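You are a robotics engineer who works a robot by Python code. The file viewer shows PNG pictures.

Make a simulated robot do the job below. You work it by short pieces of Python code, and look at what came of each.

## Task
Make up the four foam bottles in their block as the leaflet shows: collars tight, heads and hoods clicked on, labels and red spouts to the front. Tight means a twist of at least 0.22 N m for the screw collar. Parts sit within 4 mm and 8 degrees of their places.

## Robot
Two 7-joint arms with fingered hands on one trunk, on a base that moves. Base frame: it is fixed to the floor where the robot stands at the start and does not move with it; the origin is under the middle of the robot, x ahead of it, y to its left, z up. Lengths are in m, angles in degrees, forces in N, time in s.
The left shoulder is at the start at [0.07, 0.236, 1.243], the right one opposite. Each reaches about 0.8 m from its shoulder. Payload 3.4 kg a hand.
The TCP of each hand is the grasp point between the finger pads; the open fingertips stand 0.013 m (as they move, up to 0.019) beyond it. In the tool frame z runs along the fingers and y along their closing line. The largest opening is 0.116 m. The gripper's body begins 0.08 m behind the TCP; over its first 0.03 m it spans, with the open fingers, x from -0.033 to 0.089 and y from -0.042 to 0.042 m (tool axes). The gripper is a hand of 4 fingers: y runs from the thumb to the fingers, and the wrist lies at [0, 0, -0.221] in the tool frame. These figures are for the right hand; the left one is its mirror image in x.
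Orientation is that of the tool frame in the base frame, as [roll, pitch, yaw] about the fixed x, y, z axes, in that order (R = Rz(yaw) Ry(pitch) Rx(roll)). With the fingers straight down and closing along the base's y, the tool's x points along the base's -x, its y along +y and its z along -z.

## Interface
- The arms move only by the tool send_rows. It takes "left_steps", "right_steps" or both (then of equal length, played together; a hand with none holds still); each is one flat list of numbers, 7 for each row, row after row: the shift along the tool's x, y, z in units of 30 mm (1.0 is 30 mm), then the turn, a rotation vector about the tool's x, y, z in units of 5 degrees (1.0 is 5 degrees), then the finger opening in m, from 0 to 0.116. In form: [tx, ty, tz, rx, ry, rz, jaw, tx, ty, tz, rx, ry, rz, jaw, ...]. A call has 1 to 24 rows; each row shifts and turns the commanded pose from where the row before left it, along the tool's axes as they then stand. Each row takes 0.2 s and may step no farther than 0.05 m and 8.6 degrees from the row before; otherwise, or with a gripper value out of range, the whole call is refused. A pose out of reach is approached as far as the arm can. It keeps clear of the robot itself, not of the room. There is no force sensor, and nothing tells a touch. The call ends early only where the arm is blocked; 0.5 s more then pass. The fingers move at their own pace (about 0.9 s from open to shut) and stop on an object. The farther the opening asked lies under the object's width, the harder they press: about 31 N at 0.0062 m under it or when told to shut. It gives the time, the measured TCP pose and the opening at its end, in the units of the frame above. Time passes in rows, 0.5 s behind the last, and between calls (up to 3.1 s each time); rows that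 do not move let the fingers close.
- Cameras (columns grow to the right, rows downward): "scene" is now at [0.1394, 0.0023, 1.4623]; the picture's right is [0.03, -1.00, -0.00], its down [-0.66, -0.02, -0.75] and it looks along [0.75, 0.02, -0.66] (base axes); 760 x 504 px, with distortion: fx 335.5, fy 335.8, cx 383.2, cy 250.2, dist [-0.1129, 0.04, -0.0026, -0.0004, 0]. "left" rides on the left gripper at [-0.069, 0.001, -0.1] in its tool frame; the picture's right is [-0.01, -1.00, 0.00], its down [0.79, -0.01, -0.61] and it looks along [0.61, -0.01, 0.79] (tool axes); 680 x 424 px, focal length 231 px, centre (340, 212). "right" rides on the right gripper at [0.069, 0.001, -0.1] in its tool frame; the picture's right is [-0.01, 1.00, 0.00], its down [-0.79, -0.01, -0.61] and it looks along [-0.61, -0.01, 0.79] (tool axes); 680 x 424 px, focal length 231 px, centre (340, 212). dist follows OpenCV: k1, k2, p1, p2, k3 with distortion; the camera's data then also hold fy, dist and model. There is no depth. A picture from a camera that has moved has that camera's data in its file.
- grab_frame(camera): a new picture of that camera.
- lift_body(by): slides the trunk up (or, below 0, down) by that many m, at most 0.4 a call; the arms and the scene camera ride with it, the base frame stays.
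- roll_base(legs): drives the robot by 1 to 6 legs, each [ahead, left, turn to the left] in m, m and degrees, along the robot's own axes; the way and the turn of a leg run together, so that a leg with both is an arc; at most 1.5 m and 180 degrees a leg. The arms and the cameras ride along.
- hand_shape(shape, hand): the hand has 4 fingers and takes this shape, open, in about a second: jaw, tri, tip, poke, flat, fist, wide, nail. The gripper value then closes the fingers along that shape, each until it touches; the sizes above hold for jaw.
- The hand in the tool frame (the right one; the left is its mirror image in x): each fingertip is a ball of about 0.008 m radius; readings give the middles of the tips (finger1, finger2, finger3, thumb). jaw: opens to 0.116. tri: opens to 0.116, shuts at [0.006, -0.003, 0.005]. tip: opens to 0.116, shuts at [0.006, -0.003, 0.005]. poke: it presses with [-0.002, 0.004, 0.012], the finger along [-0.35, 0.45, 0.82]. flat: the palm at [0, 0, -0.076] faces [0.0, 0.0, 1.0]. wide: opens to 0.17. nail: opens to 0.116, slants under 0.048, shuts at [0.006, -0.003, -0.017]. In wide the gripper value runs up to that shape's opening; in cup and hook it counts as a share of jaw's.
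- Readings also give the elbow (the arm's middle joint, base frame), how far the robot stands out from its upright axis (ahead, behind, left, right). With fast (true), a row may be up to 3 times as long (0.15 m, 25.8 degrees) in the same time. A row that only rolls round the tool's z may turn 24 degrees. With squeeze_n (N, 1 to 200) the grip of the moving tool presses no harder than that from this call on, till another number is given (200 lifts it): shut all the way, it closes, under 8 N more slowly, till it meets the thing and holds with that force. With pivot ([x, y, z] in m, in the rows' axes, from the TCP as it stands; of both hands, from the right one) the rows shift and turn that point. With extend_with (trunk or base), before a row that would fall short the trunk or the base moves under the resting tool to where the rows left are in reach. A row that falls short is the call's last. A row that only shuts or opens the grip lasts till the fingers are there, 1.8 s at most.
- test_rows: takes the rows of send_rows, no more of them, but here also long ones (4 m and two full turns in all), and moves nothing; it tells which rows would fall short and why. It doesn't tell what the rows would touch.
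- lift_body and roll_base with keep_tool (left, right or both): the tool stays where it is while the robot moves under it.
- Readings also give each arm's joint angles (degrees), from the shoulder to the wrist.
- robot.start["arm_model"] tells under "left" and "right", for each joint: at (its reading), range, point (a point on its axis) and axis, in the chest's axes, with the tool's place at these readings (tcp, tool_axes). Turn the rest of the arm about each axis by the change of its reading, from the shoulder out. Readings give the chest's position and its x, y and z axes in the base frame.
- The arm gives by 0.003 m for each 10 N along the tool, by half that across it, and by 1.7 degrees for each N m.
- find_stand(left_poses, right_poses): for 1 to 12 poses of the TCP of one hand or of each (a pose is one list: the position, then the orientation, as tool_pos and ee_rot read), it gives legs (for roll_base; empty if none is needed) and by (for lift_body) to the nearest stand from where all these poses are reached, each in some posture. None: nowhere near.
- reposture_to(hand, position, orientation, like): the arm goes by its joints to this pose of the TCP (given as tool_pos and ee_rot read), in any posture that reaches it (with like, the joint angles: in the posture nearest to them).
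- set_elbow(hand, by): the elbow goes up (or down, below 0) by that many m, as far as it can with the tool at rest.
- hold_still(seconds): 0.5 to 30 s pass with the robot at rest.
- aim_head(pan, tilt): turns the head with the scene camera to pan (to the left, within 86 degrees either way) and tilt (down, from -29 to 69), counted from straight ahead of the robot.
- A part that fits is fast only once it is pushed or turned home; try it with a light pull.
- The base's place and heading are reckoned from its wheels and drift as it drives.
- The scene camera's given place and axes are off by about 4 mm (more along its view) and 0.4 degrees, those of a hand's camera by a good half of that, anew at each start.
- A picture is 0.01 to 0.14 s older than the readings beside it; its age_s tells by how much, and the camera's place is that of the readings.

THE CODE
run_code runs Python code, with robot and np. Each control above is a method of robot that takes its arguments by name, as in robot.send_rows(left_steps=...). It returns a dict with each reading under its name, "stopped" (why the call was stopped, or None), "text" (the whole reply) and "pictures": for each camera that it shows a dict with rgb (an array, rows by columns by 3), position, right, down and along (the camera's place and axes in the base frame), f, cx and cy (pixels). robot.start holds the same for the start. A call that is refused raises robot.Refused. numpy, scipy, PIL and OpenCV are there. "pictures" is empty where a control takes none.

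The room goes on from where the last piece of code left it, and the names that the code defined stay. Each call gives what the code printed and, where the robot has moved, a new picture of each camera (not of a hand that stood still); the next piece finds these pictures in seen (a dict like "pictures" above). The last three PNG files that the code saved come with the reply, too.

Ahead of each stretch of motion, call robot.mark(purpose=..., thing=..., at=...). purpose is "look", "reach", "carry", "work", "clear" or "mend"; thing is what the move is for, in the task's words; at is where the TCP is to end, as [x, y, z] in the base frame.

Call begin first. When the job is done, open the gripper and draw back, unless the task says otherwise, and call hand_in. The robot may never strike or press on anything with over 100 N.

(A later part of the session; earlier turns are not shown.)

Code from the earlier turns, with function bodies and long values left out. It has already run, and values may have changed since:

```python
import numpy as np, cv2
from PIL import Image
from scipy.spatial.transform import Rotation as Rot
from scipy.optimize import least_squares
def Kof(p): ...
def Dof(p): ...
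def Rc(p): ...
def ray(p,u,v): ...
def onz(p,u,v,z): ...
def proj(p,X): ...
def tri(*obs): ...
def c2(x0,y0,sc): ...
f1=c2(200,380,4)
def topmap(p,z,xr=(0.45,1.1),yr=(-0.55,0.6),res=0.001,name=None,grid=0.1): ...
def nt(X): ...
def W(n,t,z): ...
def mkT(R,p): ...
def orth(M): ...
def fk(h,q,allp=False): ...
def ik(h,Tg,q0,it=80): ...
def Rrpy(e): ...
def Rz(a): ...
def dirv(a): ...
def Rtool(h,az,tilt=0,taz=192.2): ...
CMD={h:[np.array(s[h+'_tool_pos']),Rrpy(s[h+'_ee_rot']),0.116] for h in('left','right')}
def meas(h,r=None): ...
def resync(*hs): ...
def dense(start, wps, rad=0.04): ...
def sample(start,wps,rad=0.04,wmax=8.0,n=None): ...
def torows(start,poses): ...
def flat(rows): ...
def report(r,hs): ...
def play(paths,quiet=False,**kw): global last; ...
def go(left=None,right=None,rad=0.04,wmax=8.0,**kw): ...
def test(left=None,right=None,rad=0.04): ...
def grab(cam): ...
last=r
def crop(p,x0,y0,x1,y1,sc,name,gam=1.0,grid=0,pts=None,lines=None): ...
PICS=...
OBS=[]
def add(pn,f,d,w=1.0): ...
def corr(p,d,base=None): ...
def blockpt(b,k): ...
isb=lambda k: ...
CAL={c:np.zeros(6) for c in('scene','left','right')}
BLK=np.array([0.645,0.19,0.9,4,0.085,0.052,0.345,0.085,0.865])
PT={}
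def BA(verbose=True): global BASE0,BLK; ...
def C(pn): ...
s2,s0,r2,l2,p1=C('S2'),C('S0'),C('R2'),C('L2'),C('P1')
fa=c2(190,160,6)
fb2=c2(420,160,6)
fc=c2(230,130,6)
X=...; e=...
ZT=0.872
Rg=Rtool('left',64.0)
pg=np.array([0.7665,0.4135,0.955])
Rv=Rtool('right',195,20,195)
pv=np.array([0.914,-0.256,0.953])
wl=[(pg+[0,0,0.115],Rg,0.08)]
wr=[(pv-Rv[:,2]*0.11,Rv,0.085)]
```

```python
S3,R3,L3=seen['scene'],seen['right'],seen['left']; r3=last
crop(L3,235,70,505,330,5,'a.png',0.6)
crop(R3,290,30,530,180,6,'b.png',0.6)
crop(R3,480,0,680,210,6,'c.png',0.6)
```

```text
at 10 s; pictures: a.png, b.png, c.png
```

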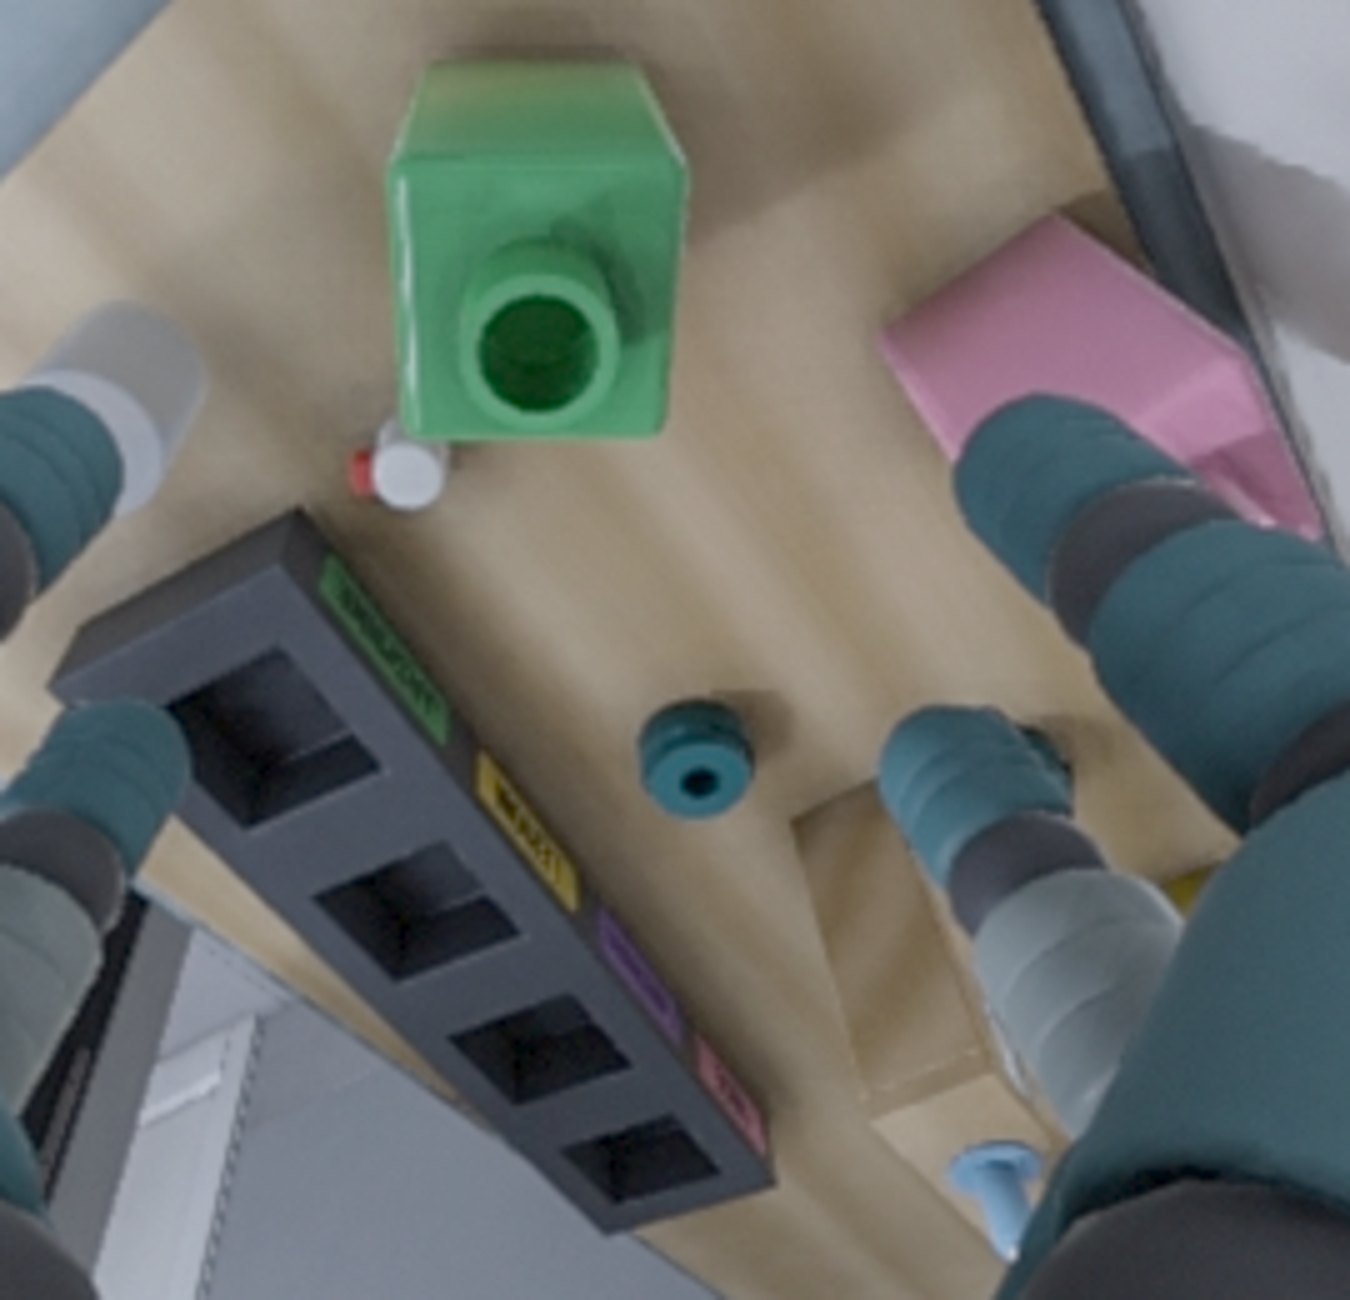

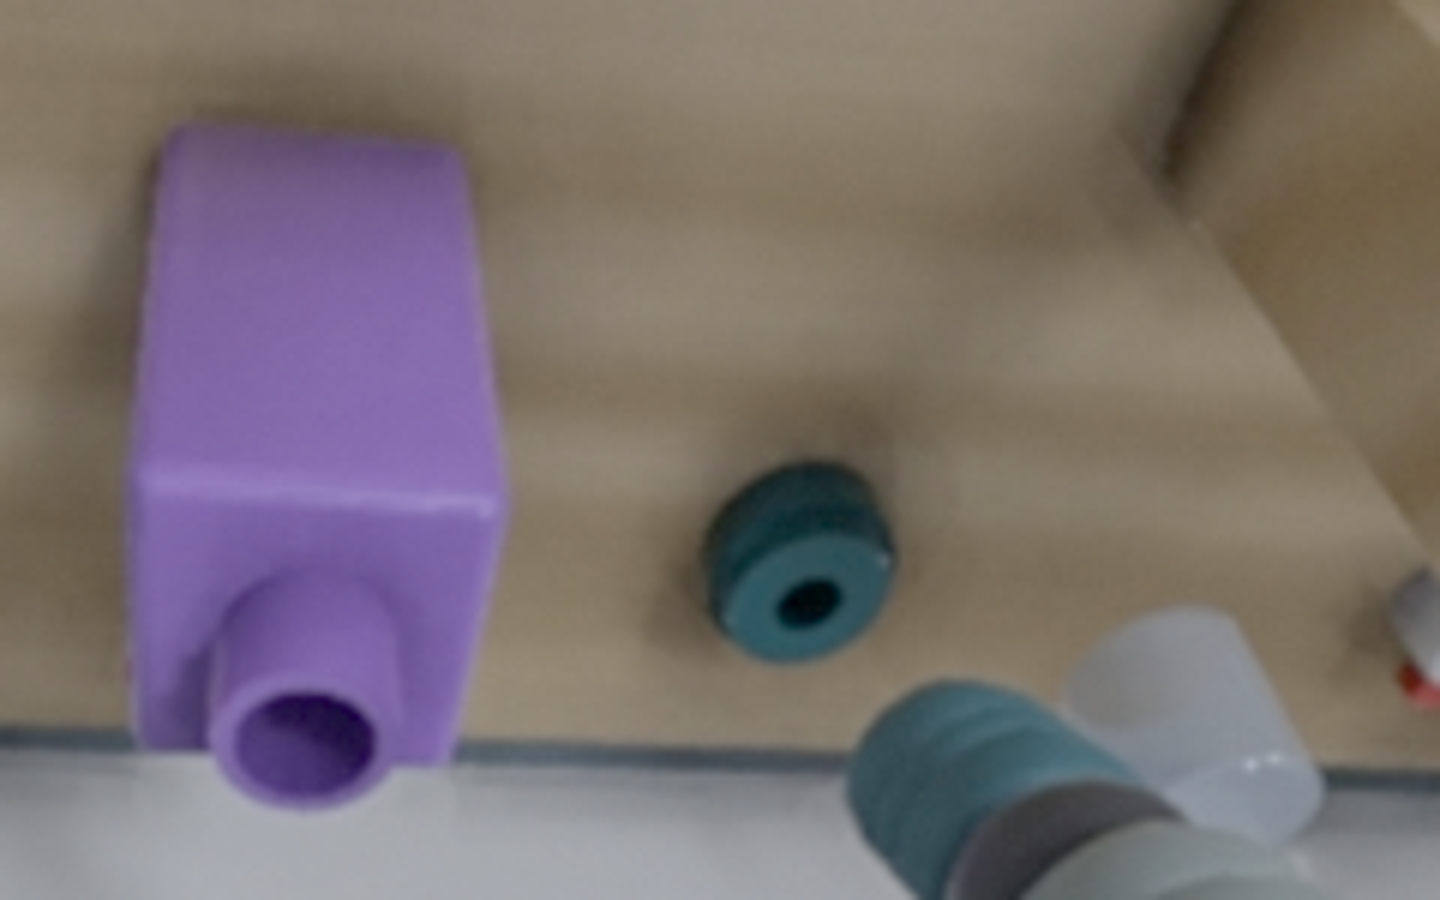

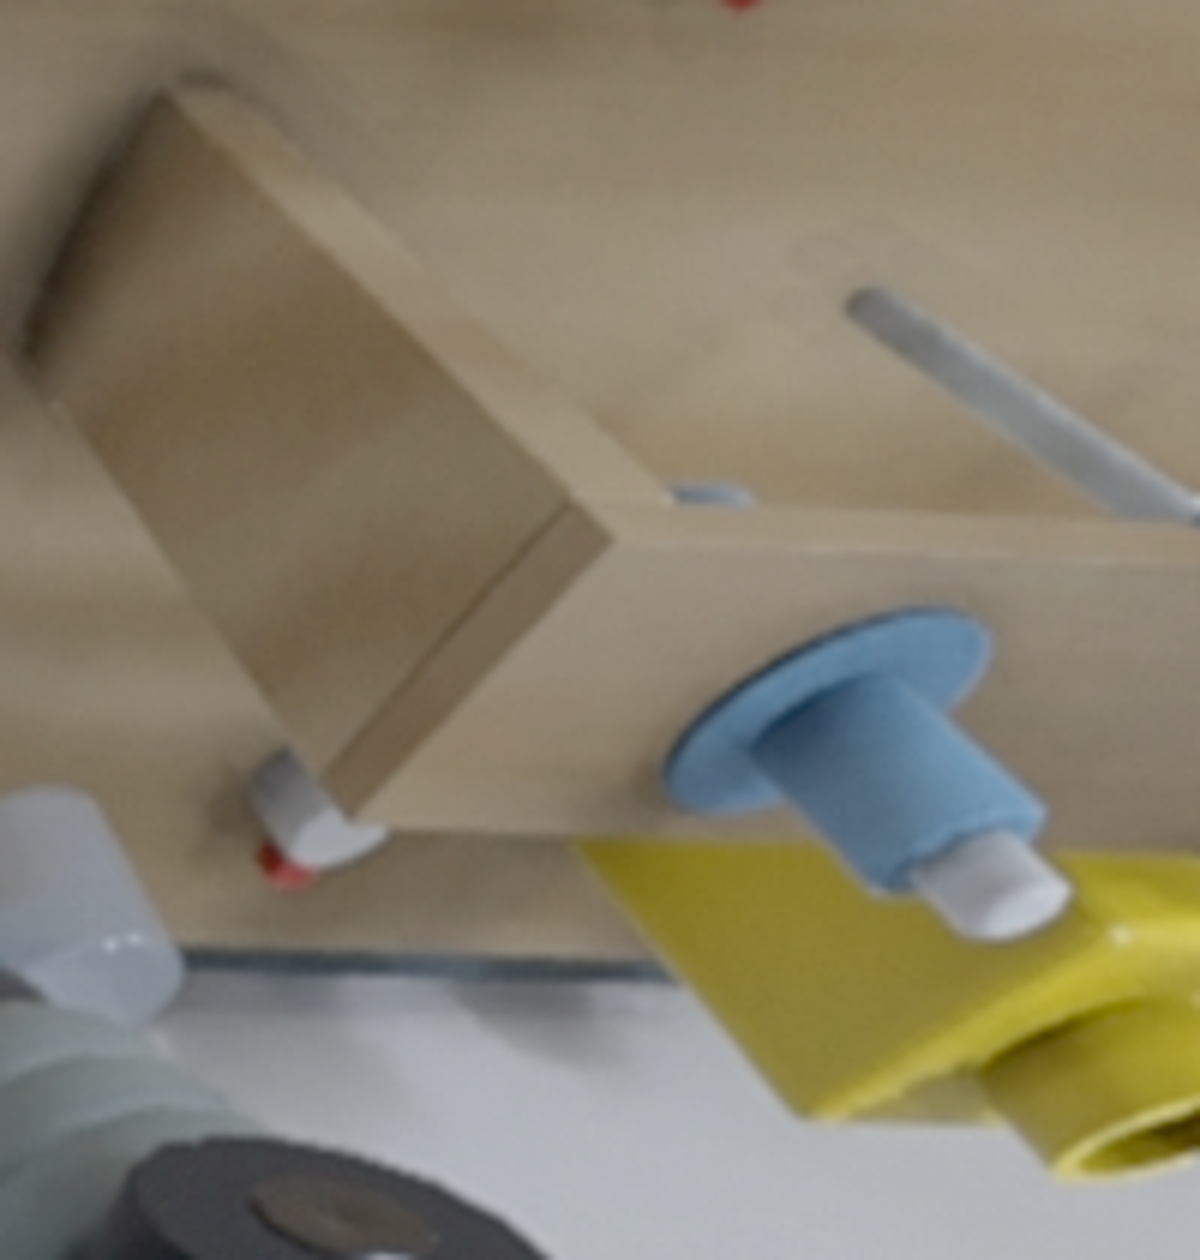

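```python
PICS['L3']=(L3,'left',0);PICS['R3']=(R3,'right',0)
add('L3',c2(235,70,5),{'green':(539,352),'headA':(408,477),'colA':(699,781),'Bbl':(279,564),'Bfl':(49,687),'Bbr':(776,1184),'Bfr':(609,1236),'Bbl0':(300,507),
 '1bl':(282,647),'1br':(380,770),'1fr':(247,830),'2bl':(444,841),'2br':(521,935),'2fr':(398,982),'2fl':(314,898),'3bl':(570,993),'3br':(631,1064),'3fr':(517,1105),'3fl':(449,1039),'4bl':(672,1114),'4br':(721,1172),'4fr':(613,1204),'4fl':(559,1152)})
add('R3',c2(290,30,6),{'purple':(305,743),'colC':(810,603)})
add('R3',c2(480,0,6),{'pump4':(1025,911),'rackfr':(613,541),'rackbr':(355,820),'rackfr0':(163,92)})
add('R2',fc,{'rackfr':(845,345),'rackbr':(836,473)},0.5)
add('S2',fb2,{'rackfr':(551,279),'rackbr':(527,224)},0.3)
OBS[:]=[o for o in OBS if o[1] not in('p_bfl','p_bfr','v_bfl','v_bfr','g_bf','g_br','rackfr0')]
OBS[:]=[o for o in OBS if not(o[0]=='R2' and o[1][0] in '234' and o[1][2]=='r')]
PT['green']=np.array([0.767,0.414,0.987])
BA()
```

```text
scene [ 2.1 -5.8 -5.2] [-0.31  0.21  0.14] sd [1.7 1.7 1. ] [0.15 0.12 0.06]
left [0.3 0.7 0.9] [-0.21 -0.05  0.12] sd [1.1 1.  1.1] [0.09 0.11 0.09]
right [0.4 1.8 1.5] [-0.13 -0.06 -0.03] sd [1.6 1.4 1. ] [0.1  0.09 0.08]
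base [-0.002   0.0003  0.0015] block [0.6399 0.1869 0.9079 3.8436 0.0846 0.051  0.3463 0.0815 0.8745] sd [0.0007 0.0009 0.0016 0.0811 0.0002 0.0002 0.0008 0.0004 0.0018]
rms 0.4145565035005417 [('P1', 'hoodC', array([-0.1 ,  1.17])), ('P1', 'hoodD', array([-0.19,  1.1 ])), ('R0', 'colD', array([-0.99,  0.2 ])), ('R0', 'colC', array([-0.07,  1.04])), ('S2', 'rackfr', array([0.29, 2.3 ])), ('S2', 'rackbr', array([-0.81, -2.08])), ('R2', 'rackfr', array([0.08, 2.13])), ('L3', '4fl', array([-0.01, -0.96]))]
colA [0.739  0.2315 0.8931] [0.7713 0.0701 0.8931]
colB [0.8289 0.1755 0.8937] [ 0.8473 -0.0037  0.8937]
colC [ 0.9357 -0.1427  0.8934] [ 0.8844 -0.3373  0.8934]
colD [ 0.8612 -0.3437  0.8931] [ 0.7691 -0.518   0.8931]
green [0.767  0.412  0.9887] [0.8367 0.2406 0.9887]
headA [0.7069 0.3637 0.8922] [0.7678 0.2061 0.8922]
headB [ 0.7831 -0.0807  0.8897] [ 0.7483 -0.2444  0.8897]
headC [0.9138 0.0029 0.8916] [ 0.8938 -0.1903  0.8916]
hoodA [0.6511 0.4142 0.9168] [0.7239 0.2673 0.9168]
hoodB [0.8878 0.1407 0.9349] [ 0.8974 -0.0501  0.9349]
hoodC [ 0.9478 -0.0419  0.915 ] [ 0.9176 -0.2412  0.915 ]
hoodD [ 0.7452 -0.4064  0.9194] [ 0.6425 -0.5547  0.9194]
pink [0.8577 0.3215 0.9897] [0.9063 0.133  0.9897]
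pump1 [0.782  0.1488 1.0219] [ 0.7958 -0.0199  1.0219]
pump2 [0.8026 0.0707 1.0193] [ 0.7994 -0.1005  1.0193]
pump3 [ 0.8172 -0.0072  1.021 ] [ 0.7972 -0.1798  1.021 ]
pump4 [ 0.8316 -0.085   1.0235] [ 0.7948 -0.2589  1.0235]
purple [ 0.9114 -0.2546  0.9883] [ 0.837  -0.4414  0.9883]
rackbr [ 0.8562 -0.121   0.992 ] [ 0.8113 -0.2992  0.992 ]
rackfr [ 0.8231 -0.1276  0.9912] [ 0.7775 -0.2987  0.9912]
yellow [0.8778 0.0704 0.9883] [ 0.8728 -0.1167  0.9883]
at 10 s; pictures: none, as the robot has not moved
```

```python
from scipy.ndimage import map_coordinates, gaussian_filter, gaussian_filter1d
def cc(p,cam): return corr(p,CAL[cam])
def unit(v): return v/np.linalg.norm(v,axis=-1,keepdims=True)
def circ(c,R,r,a0=0,a1=360,n=36):
    a=np.radians(np.linspace(a0,a1,n,endpoint=(a1-a0<360)))
    return c+r*(np.outer(np.cos(a),R[:,0])+np.outer(np.sin(a),R[:,1])), np.outer(-np.sin(a),R[:,0])+np.outer(np.cos(a),R[:,1])
def seg(a,b,n=12,m=0.1):
    u=np.linspace(m,1-m,n)[:,None];return a+(b-a)*u,np.tile(unit(b-a),(n,1))
def cylsil(c,R,r,z0,z1,cam,n=6):
    d=cam-c;d=d-R[:,2]*(d@R[:,2]);D=np.linalg.norm(d);d/=D;e=np.cross(R[:,2],d);out=[]
    for sg in(1,-1):
        o=r*(d*r/D+sg*e*np.sqrt(1-(r/D)**2));out.append(seg(c+o+R[:,2]*z0,c+o+R[:,2]*z1,n))
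    return out
def arc(c,R,r,cam,side,n=14,m=12):
    # side=+1 half toward the camera, -1 half away
    d=R.T@(cam-c);a=np.degrees(np.arctan2(d[1],d[0]))+(0 if side>0 else 180)
    return circ(c,R,r,a-90+m,a+90-m,n)
def boxsil(c,R,hs,r,cam,c0=None,R0=None,n=14):
    # silhouette of a rounded box; topology from (c0,R0)
    c0=c if c0 is None else c0;R0=R if R0 is None else R0
    l=R0.T@(cam-c0);hs=np.array(hs);h=hs-r;out=[]
    for k in range(3):
        i,j=(k+1)%3,(k+2)%3
        for si in(1,-1):
            for sj in(1,-1):
                if (si*l[i]>hs[i])!=(sj*l[j]>hs[j]):
                    a=np.zeros(3);a[i]=si*h[i];a[j]=sj*h[j];b=a.copy();a[k]=-h[k];b[k]=h[k]
                    A,B=c+R@a,c+R@b;nn=unit(np.cross(B-A,A-cam))
                    if nn@(A-c)<0: nn=-nn
                    out.append(seg(A+r*nn,B+r*nn,n,0.06))
    return out
def findedges(p,P,Tn,k,sig=0.6):
    uv=np.atleast_2d(proj(p,P));t=np.atleast_2d(proj(p,P+Tn*1e-4))-uv;t=unit(t);nn=np.c_[-t[:,1],t[:,0]]
    ss=np.arange(-k-2,k+2.01,0.25);img=p['rgb'].astype(float)
    prof=0
    for o in(-1,0,1):
        xy=uv[:,None]+nn[:,None]*ss[None,:,None]+t[:,None]*o*0.8
        prof=prof+np.stack([map_coordinates(img[...,c],[xy[...,1],xy[...,0]],order=1,mode='nearest') for c in range(3)],-1)/3
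    g=np.linalg.norm(gaussian_filter1d(prof,sig*4,axis=1,order=1),axis=-1)*4
    gg=g*np.exp(-0.5*(ss/(1.2*k+0.5))**2);gg[:,:8]=0;gg[:,-8:]=0
    i=gg.argmax(1);I=np.arange(len(i))
    for _ in range(3):
        i=np.clip(np.where(g[I,i+1]>g[I,i],i+1,np.where(g[I,i-1]>g[I,i],i-1,i)),2,len(ss)-3)
    a,b,c=g[I,i-1],g[I,i],g[I,i+1];off=np.clip(0.5*(a-c)/(a-2*b+c-1e-9),-1,1)
    d=ss[i]+off*0.25
    H,Wd=img.shape[:2];ok=(b>3)&(np.abs(d)<=k)&(uv[:,0]>2)&(uv[:,0]<Wd-3)&(uv[:,1]>2)&(uv[:,1]<H-3)&((P-p['position'])@p['along']>0.01)
    if 'mask' in p: ok&=~p['mask'][np.clip(uv[:,1].astype(int),0,H-1),np.clip(uv[:,0].astype(int),0,Wd-1)]
    return uv+nn*d[:,None],nn,ok
def efit(model,x0,pics,sig0,ks=(5,3,2,1.5),verbose=True):
    x=np.array(x0,float);x0=x.copy();sig0=np.array(sig0,float)
    for k in ks:
        xr=x.copy();E=[]
        for p in pics:
            m=model(x,p,xr);P=np.vstack([a for a,b in m]);Tn=np.vstack([b for a,b in m]);E.append(findedges(p,P,Tn,k))
        def res(z):
            y=x0+z*sig0;out=[]
            for p,(e,nn,ok) in zip(pics,E):
                P=np.vstack([a for a,b in model(y,p,xr)]);out.append((((proj(p,P)-e)*nn).sum(1))[ok]/0.4)
            return np.concatenate(out+[z])
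        o=least_squares(res,(x-x0)/sig0,loss='cauchy',diff_step=None);x=x0+o.x*sig0
    sd=np.sqrt(np.diag(np.linalg.pinv(o.jac.T@o.jac)))*sig0
    if verbose: print('fit',x,'\n sd',sd,'n',len(o.fun),'med res px',np.round(np.median(np.abs(o.fun[:-len(x)]))*0.4,2))
    return x
def show(p,m,name=None,sc=None,pad=25,gam=0.65,size=700):
    P=np.vstack([a for a,b in m]);uv=proj(p,P);H,Wd=p['rgb'].shape[:2]
    x0,y0=np.maximum(uv.min(0)-pad,0).astype(int);x1,y1=np.minimum(uv.max(0)+pad,[Wd,H]).astype(int)
    sc=sc or max(1,int(size/max(x1-x0,y1-y0)))
    return crop(p,x0,y0,x1,y1,sc,name,gam,pts=P)
def tile(ims,name):
    H=max(i.shape[0] for i in ims);Image.fromarray(np.hstack([np.pad(i,((0,H-i.shape[0]),(0,4),(0,0))) for i in ims])).save(name)
BD=dict(a=0.024,H=0.096,Hn=0.114,ro=0.0115,ri=0.009,r=0.003)
def bottle(c,R,cam,c0=None,R0=None,D=None,body=True):
    D=D or BD;c0=c if c0 is None else c0;R0=R if R0 is None else R0
    m=boxsil(c+R[:,2]*D['H']/2,R,[D['a'],D['a'],D['H']/2],D['r'],cam,c0+R0[:,2]*D['H']/2,R0) if body else []
    top=c+R[:,2]*D['Hn']
    return m+[circ(top,R,D['ri'],n=24),arc(top,R,D['ro'],cam,-1)]
def mb(x,p,xr):
    D=dict(BD,a=x[3],H=x[4],Hn=x[5],ro=x[6],ri=x[7])
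    return bottle(np.array([x[0],x[1],ZT]),Rz(x[2]),p['position'],np.array([xr[0],xr[1],ZT]),Rz(xr[2]),D)
ZT=0.8745
s2,s3,r2,l3,r3_=C('S2'),cc(S3,'scene'),C('R2'),C('L3'),C('R3')
sg=[.01,.01,5,.003,.005,.005,.002,.002]
xg=efit(mb,[0.767,0.412,64,0.024,0.096,0.114,0.0115,0.009],[l3,s3,r2],sg)
xv=efit(mb,[0.9114,-0.2546,17,0.024,0.096,0.114,0.0115,0.009],[r3_,s3,r2],sg)
tile([show(p,mb(xg,p,xg),size=600) for p in(l3,s3,r2)],'a.png');tile([show(p,mb(xv,p,xv),size=600) for p in(r3_,s3,r2)],'b.png')
```

```text
fit [ 0.7668  0.4119 63.6116  0.0244  0.0946  0.1151  0.0097  0.0097] 
 sd [0.0001 0.0001 0.366  0.0001 0.0003 0.0002 0.0001 0.0001] n 289 med res px 0.31
fit [ 0.91   -0.2548  9.4588  0.0247  0.0959  0.1155  0.012   0.0094] 
 sd [0.0002 0.0001 0.2591 0.0001 0.0004 0.0002 0.0002 0.0001] n 345 med res px 0.31
at 10 s; pictures: a.png, b.png
```

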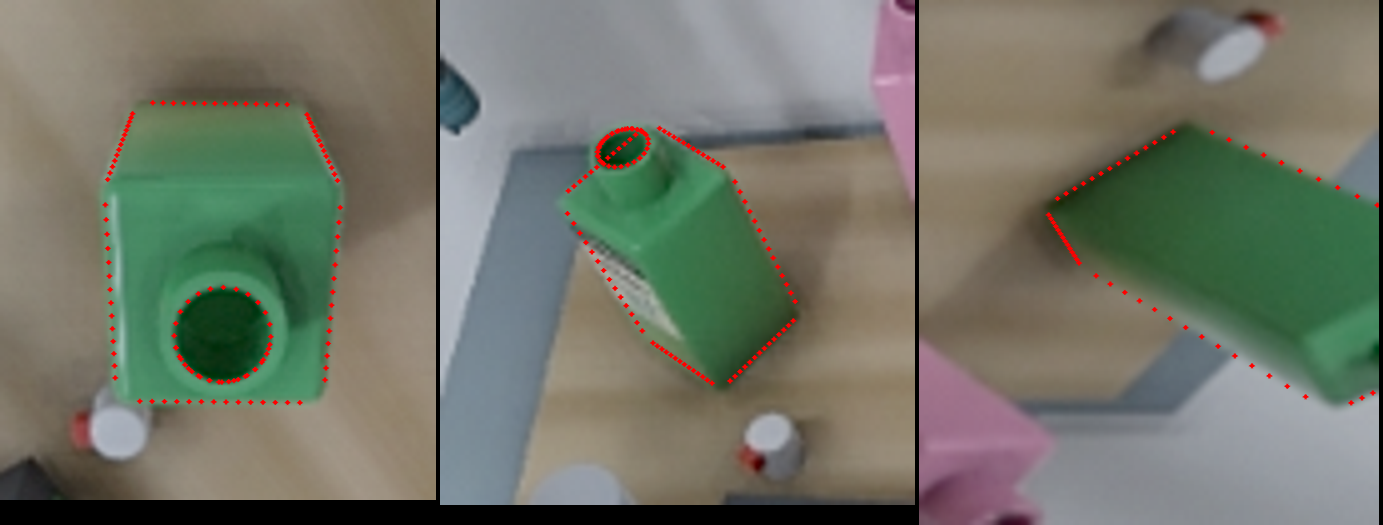

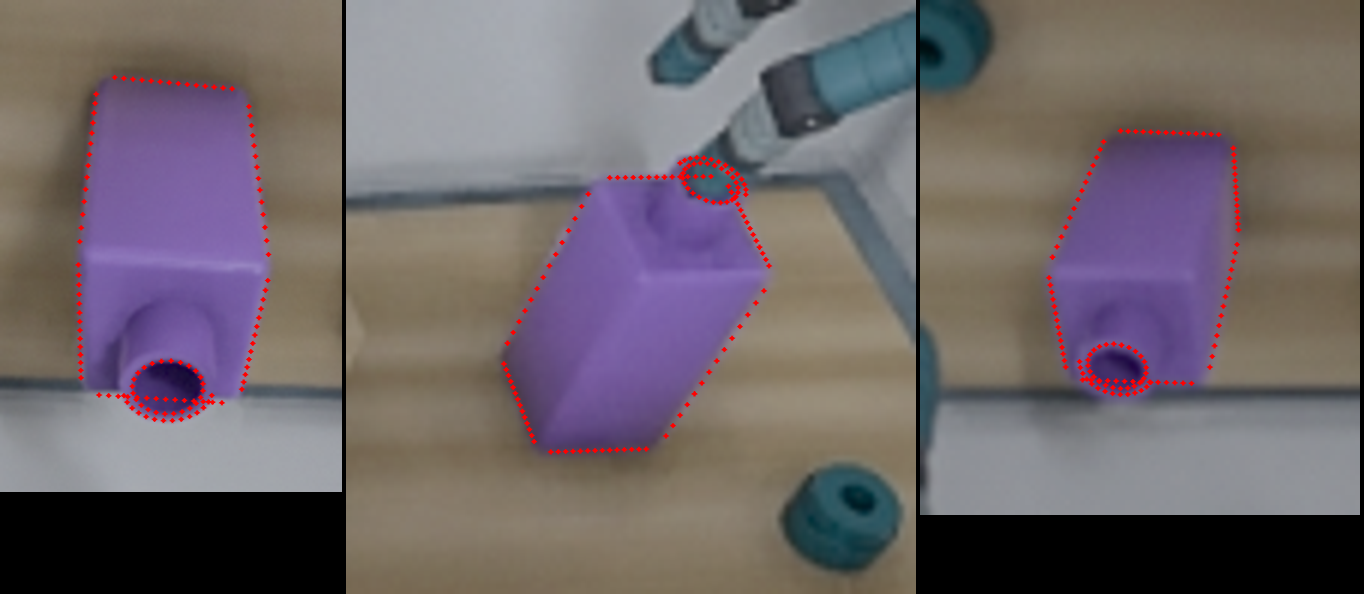

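```python
BD.update(a=0.0245,H=0.095,Hn=0.115,ro=0.0125,ri=0.0096)
Rg=Rtool('left',63.6); pg=np.array([xg[0],xg[1],0.957])
Rv=Rtool('right',189.5,20,189.5); pv=np.array([xv[0],xv[1],0.957])+dirv(189.5)*0.0017
robot.mark(purpose="reach",thing="green bottle (left hand) and purple bottle (right hand)",at=list(pg))
go(left=[(pg,Rg,0.072,0.035)],right=[(pv,Rv,0.072,0.035)])
L4,R4,S4=grab('left'),grab('right'),grab('scene');r4=last
def grip(h,w,n=None,rows=1,quiet=False):
    hs=[h] if isinstance(h,str) else h
    kw={} if n is None else dict(squeeze_n=n)
    r=play({x:[[CMD[x][0],CMD[x][1],w]]*rows for x in hs},quiet=quiet,**kw)
    for x in hs: print(x,'tips',r[x+'_fingertips'])
    return r
l4,r4_,s4=cc(L4,'left'),cc(R4,'right'),cc(S4,'scene')
x1=np.r_[xg[:3],0.0245,0.095,0.115,0.0125,0.0096];x2=np.r_[xv[:3],0.0245,0.095,0.115,0.0125,0.0096]
tile([show(l4,mb(x1,l4,x1),pad=60),show(r4_,mb(x2,r4_,x2),pad=60)],'a.png')
```

```text
left pos [0.7656 0.4132 0.9578] nt [0.8356 0.2421 0.9578] err mm [-1.2  1.3  0.8] rot err [-0.13 -0.05  0.  ] open 0.072 q [86.6, 39.6, -96.3, 71.2, -89.7, 81.0, -7.0] elbow nt [0.5603 0.3778 1.2255]
right pos [ 0.908  -0.2536  0.9572] nt [ 0.8339 -0.4398  0.9572] err mm [-0.4  1.5  0.2] rot err [ 0.14 -0.28 -0.27] open 0.0726 q [84.4, 68.2, -96.3, 84.4, -98.6, 59.3, 112.4] elbow nt [ 0.463  -0.4927  1.2273]
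t 12.1 stopped None chest [0.2637, 0.0412, 1.2439]
at 12 s; pictures: scene, right, left, a.png
```

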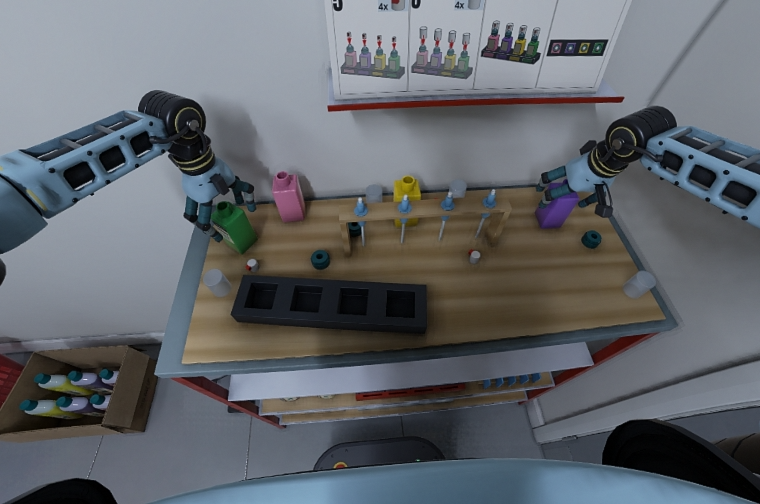

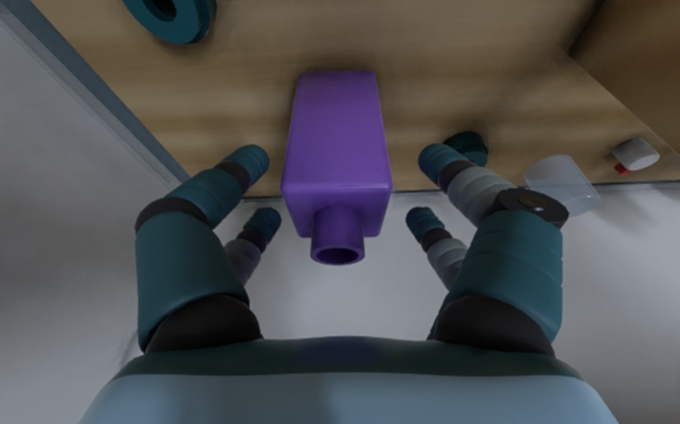

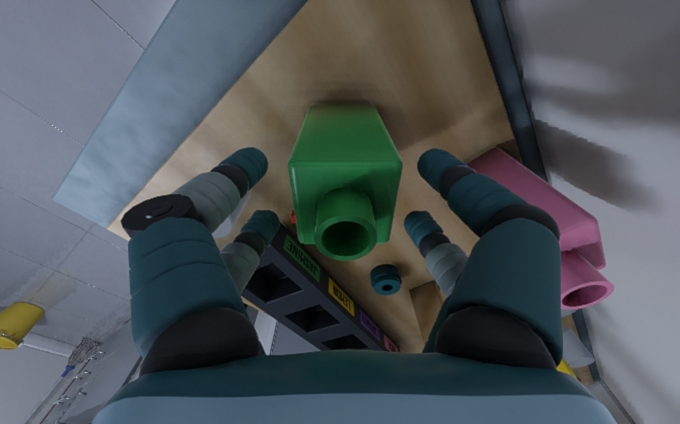

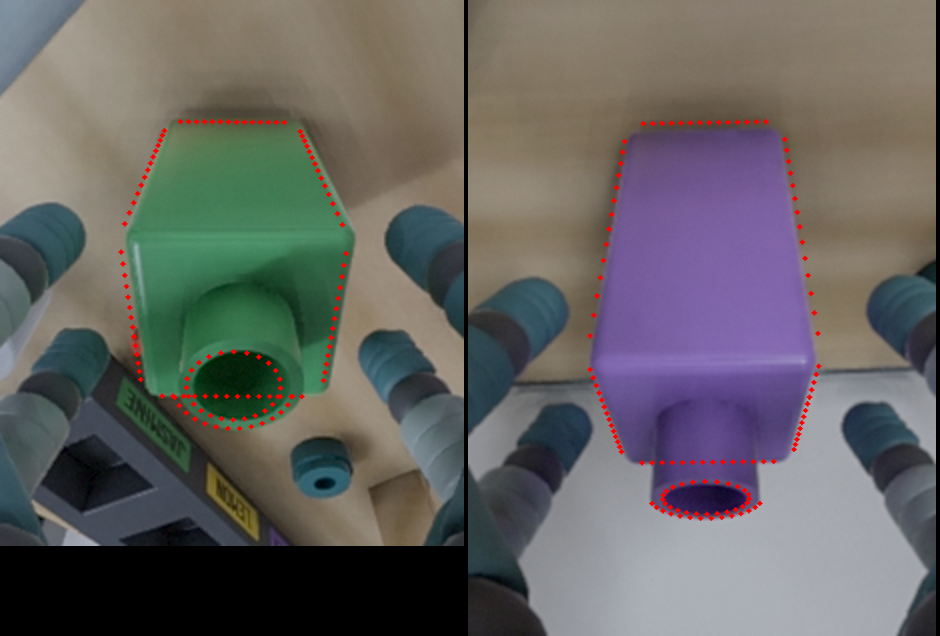

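```python
robot.mark(purpose="reach",thing="green and purple bottles",at=list(pg))
grip(['left','right'],0.0,15)
L5,R5,S5=grab('left'),grab('right'),grab('scene');r5=last
def pocket(i,z=0): return Rz(BLK[3])@np.array([0,(2.5-i)*BLK[4],0])+[BLK[0],BLK[1],z]
print([pocket(i) for i in(1,2,3,4)])
```

```text
left pos [0.7647 0.4113 0.9571] nt [0.8343 0.2404 0.9571] err mm [-2.1 -0.6  0.1] rot err [-0.04  0.13 -0.2 ] open 0.0446 q [86.5, 39.6, -96.3, 71.1, -89.7, 81.0, -7.3] elbow nt [0.5603 0.3778 1.2255]
right pos [ 0.908  -0.2547  0.958 ] nt [ 0.8337 -0.4408  0.958 ] err mm [-0.4  0.4  1. ] rot err [ 0.14 -0.28 -0.27] open 0.0448 q [84.5, 68.3, -96.3, 84.6, -98.6, 59.4, 112.4] elbow nt [ 0.4624 -0.4931  1.2293]
t 14.4 stopped None chest [0.264, 0.0413, 1.2439]
left tips [[-0.0185, 0.0308, 0.004], [0.0184, 0.0311, 0.0042], [0.0183, -0.0293, 0.0039], [-0.0192, -0.0289, 0.0037]]
right tips [[0.0184, 0.0304, 0.0051], [-0.0195, 0.0306, 0.0047], [-0.0186, -0.0299, 0.0036], [0.0194, -0.0299, 0.0037]]
[array([0.6314, 0.3135, 0.    ]), array([0.637 , 0.2291, 0.    ]), array([0.6427, 0.1446, 0.    ]), array([0.6484, 0.0602, 0.    ])]
at 14 s; pictures: scene, right, left
```

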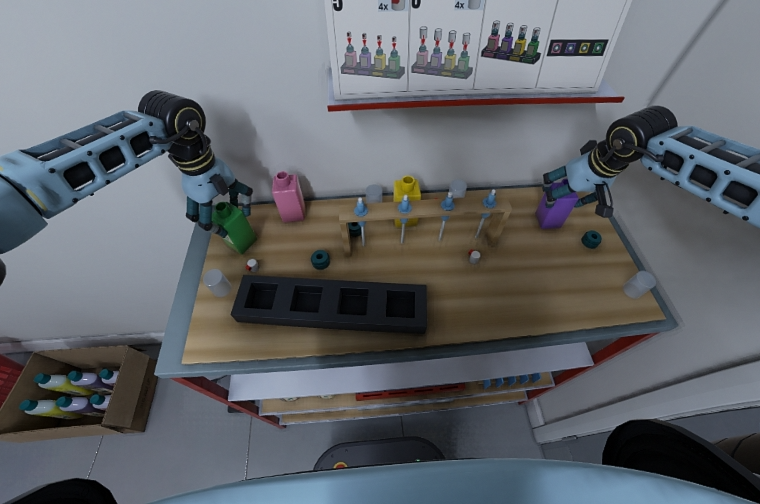

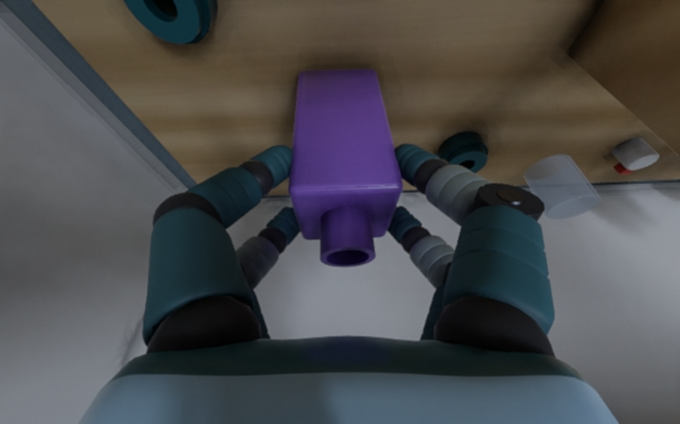

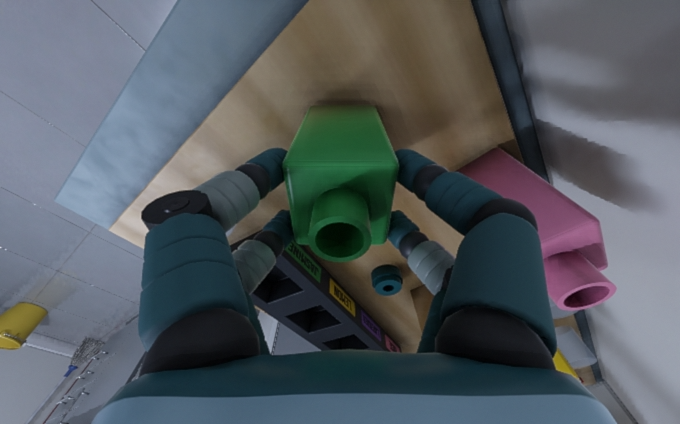

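```python
FR=BLK[3]
Rp=Rtool('left',FR-90); hov=pocket(1,0.957+0.047)
wl=[(pg+[0,0,0.07],Rtool('left',60),0,0.035),(hov+[0.01,0.007,0.02],Rtool('left',-75),0),(hov,Rp,0,0.02)]
test(left=wl)
robot.mark(purpose="carry",thing="green bottle",at=list(hov))
go(left=wl,rad=0.025)
```

```text
left every row is in reach
left fingertips at the last pose, as now bent (base frame): [[0.661, 0.296, 1.0], [0.659, 0.334, 1.0], [0.598, 0.33, 1.0], [0.602, 0.292, 1.0]]
left pos [0.6292 0.3124 1.0035] nt [0.681  0.1724 1.0035] err mm [-2.2 -1.1 -0.5] rot err [-0.19 -0.11  0.06] open 0.0446 q [92.6, 55.0, -95.2, 117.7, -90.2, 86.3, -125.8] elbow nt [0.5143 0.4302 1.2446]
t 19.1 stopped None chest [0.2649, 0.0424, 1.2384]
at 19 s; pictures: scene, left
```

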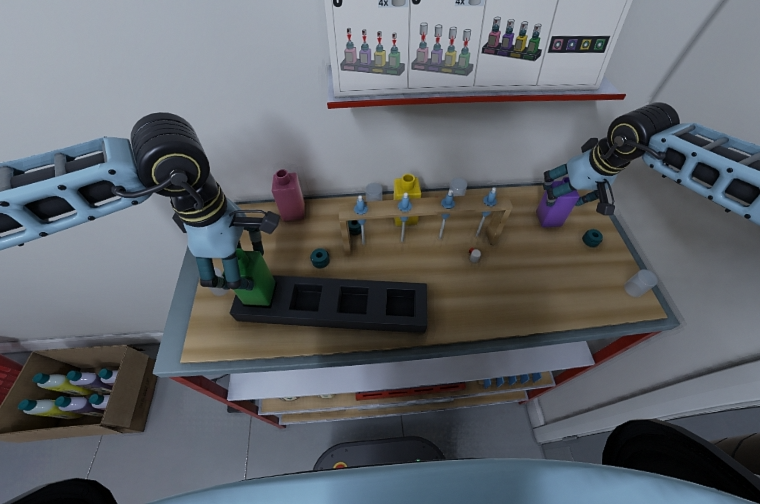

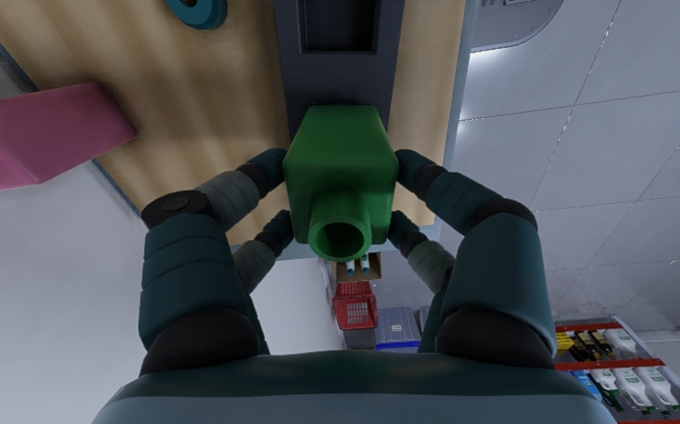

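```python
L6,S6=seen['left'],seen['scene'];r6=last
def handcaps(h,r):
    p,R=meas(h,r);caps=[]
    for t in r[h+'_fingertips']:
        t=np.array(t);sg=np.sign(t[1]) if abs(t[1])>0.003 else 1
        b=np.array([np.sign(t[0])*0.019,sg*0.03,-0.085]);k=np.array([b[0],sg*(0.036+0.36*abs(t[1])),-0.04])
        caps+=[(p+R@b,p+R@k,0.0135),(p+R@k,p+R@t,0.011)]
    caps+=[(p+R@[x,y,-0.095],p+R@[x,y,-0.12],0.02) for x in(-0.014,0.014) for y in(-0.022,0,0.022)]
    caps+=[(p+R@[0,0,-0.13],p+R@[0,0,-0.221],0.038)]
    return caps
def capmask(p,caps,grow=1.5):
    m=np.zeros(p['rgb'].shape[:2],np.uint8)
    for a,b,rr in caps:
        for u in np.linspace(0,1,14):
            X=a+(b-a)*u;d=X-p['position'];z=d@p['along']
            if z<0.012 or z<0.45*np.linalg.norm(d): continue
            uv=proj(p,X);cv2.circle(m,(int(uv[0]),int(uv[1])),int(p['f']*rr*np.sqrt(np.linalg.norm(d)/z)/z+grow),1,-1)
    return m>0
def prep(p,cam,r):
    q=cc(p,cam);m=np.zeros(p['rgb'].shape[:2],bool)
    for h in('left','right'):
        caps=handcaps(h,r)
        if h==cam: caps=caps[:8];m[335:]=True
        m|=capmask(q,caps)
    q['mask']=m;q['cam']=cam;return q
def blockedges(b,cam,pockets=(1,2,3,4)):
    g=lambda k:blockpt(b,k);m=[]
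    for i in pockets:
        for a,c in(('bl','br'),('br','fr'),('fr','fl'),('fl','bl')): m.append(seg(g(str(i)+a),g(str(i)+c),8))
    m+=boxsil(np.array([b[0],b[1],(b[2]+b[8])/2]),Rz(b[3]),[b[7]/2,b[6]/2,(b[2]-b[8])/2],0.0005,cam,np.array([BLK[0],BLK[1],(BLK[2]+BLK[8])/2]),Rz(BLK[3]),n=24)
    return m
def hull(p,pts,grow=2):
    m=np.zeros(p['rgb'].shape[:2],np.uint8);c=(pts-p['position'])@p['along']
    if c.min()<0.01: return m>0
    cv2.fillConvexPoly(m,cv2.convexHull(np.clip(proj(p,pts),-3000,3000).astype(np.int32)),1)
    return cv2.dilate(m,np.ones((2*grow+1,)*2,np.uint8))>0
def bothull(p,c,R):
    a=BD['a'];m=hull(p,np.array([c+R@[x,y,z] for x in(-a,a) for y in(-a,a) for z in(0,BD['H'])]))
    return m|hull(p,np.vstack([circ(c+R[:,2]*z,R,BD['ro'],n=12)[0] for z in(BD['H'],BD['Hn'])]))
def refcam(p,occ=None,pockets=(1,2,3,4),sig=None,verbose=True):
    # small correction of one picture's pose from the block's edges
    q=dict(p);q['mask']=p['mask']|occ if occ is not None else p['mask']
    Rp=Rc(p);o=p['position']
    def md(x,pp,xr):
        Q=Rp@Rot.from_rotvec(x[3:]).as_matrix();o2=o+Rp@x[:3]
        return [((a-o2)@Q@Rp.T+o,b) for a,b in blockedges(BLK,o,pockets)]
    x=efit(md,np.zeros(6),[q],sig or [0.001]*3+[0.003]*3,ks=(3,2,1.5),verbose=False)
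    if verbose: print('cam corr',p['cam'],np.round(x[:3]*1000,1),np.round(np.degrees(x[3:]),2))
    return corr(p,x)
def pose6(x): return x[:3],Rot.from_rotvec(np.radians([x[3],x[4],0])).as_matrix()@Rz(x[5])
def mb6(x,p,xr): return bottle(*pose6(x),p['position'],*pose6(xr))
l6,s6=prep(L6,'left',r6),prep(S6,'scene',r6)
x0=np.r_[pocket(1,ZT+0.047)+[-0.002,0,0],0,0,FR]
l6c=refcam(l6,bothull(l6,*pose6(x0)));s6c=refcam(s6,bothull(s6,*pose6(x0)))
xb=efit(mb6,x0,[l6c,s6c],[.004,.004,.003,3,3,3])
print('offset mm',(xb[:3]-pocket(1,BLK[2]))*1000)
tile([show(p,mb6(xb,p,xb)+blockedges(BLK,p['position'],(1,2))[:8],size=900,gam=0.5) for p in(l6c,s6c)],'a.png')
im=l6['rgb'].copy();im[l6['mask']]//=2;im2=s6['rgb'].copy();im2[s6['mask']]//=2;tile([im,im2],'b.png')
```

```text
cam corr left [-0.1 -2.3  4.9] [ 0.03  0.05 -0.52]
cam corr scene [ 1.  -0.3  2.7] [-0.03 -0.09 -0.03]
fit [ 0.6283  0.3092  0.9213 -1.1253  0.3652  4.7214] 
 sd [0.0001 0.0001 0.0002 0.167  0.1033 0.4097] n 104 med res px 0.24
offset mm [-3.0909 -4.2682 13.4268]
at 19 s; pictures: a.png, b.png
```

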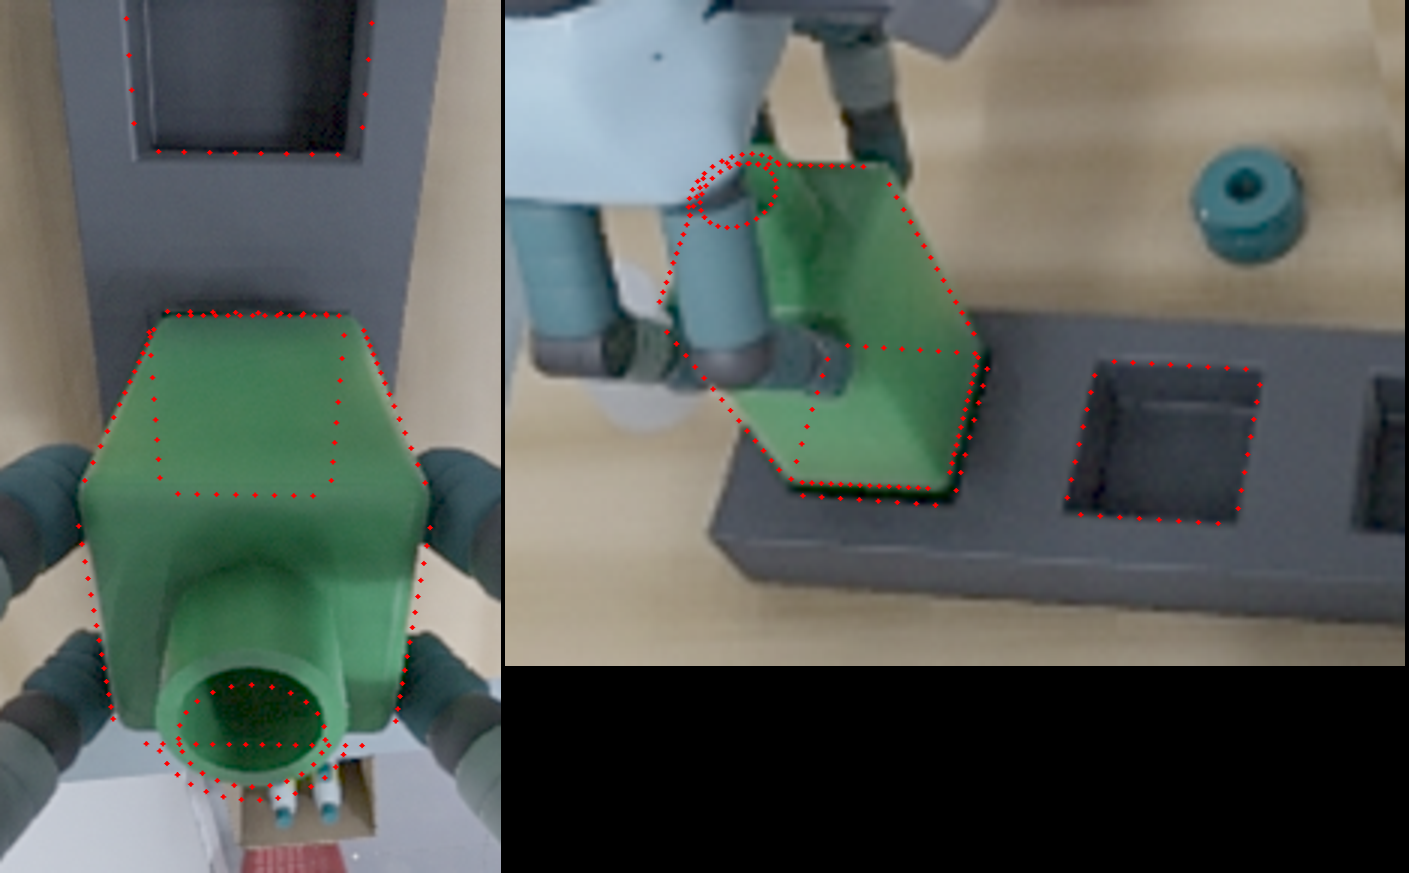

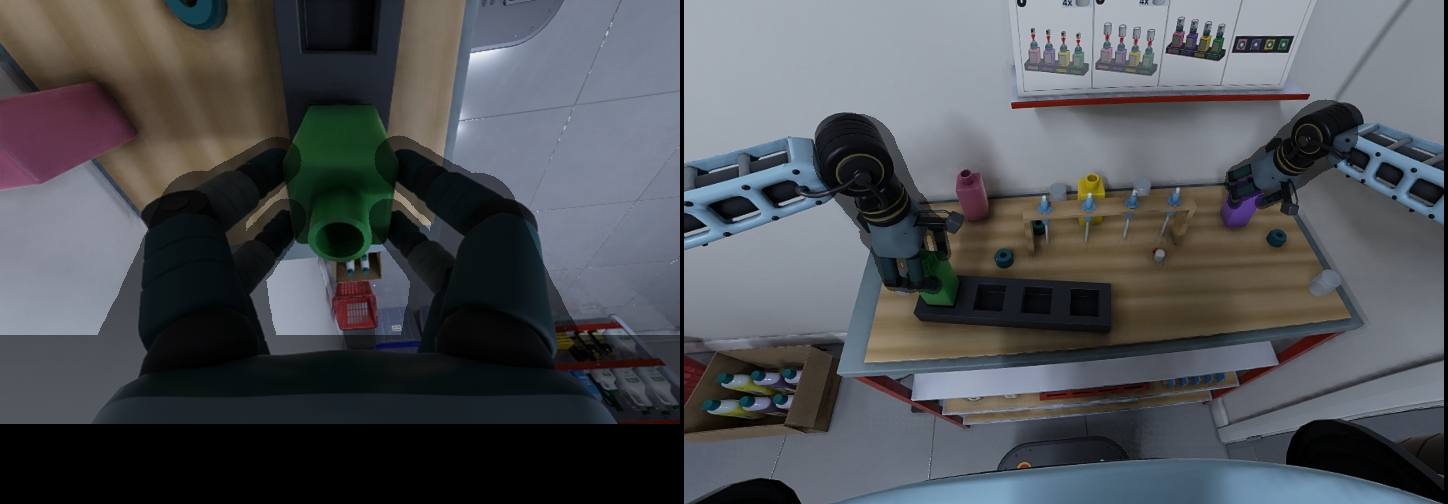

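```python
crop(L6,150,0,420,130,6,'a.png',0.5)
crop(L4,230,170,430,360,7,'b.png',0.5)
tile([crop(L4,540,250,630,320,8,None,0.6),crop(R4,290,190,390,275,8,None,0.6)],'c.png')
```

```text
at 19 s; pictures: a.png, b.png, c.png
```

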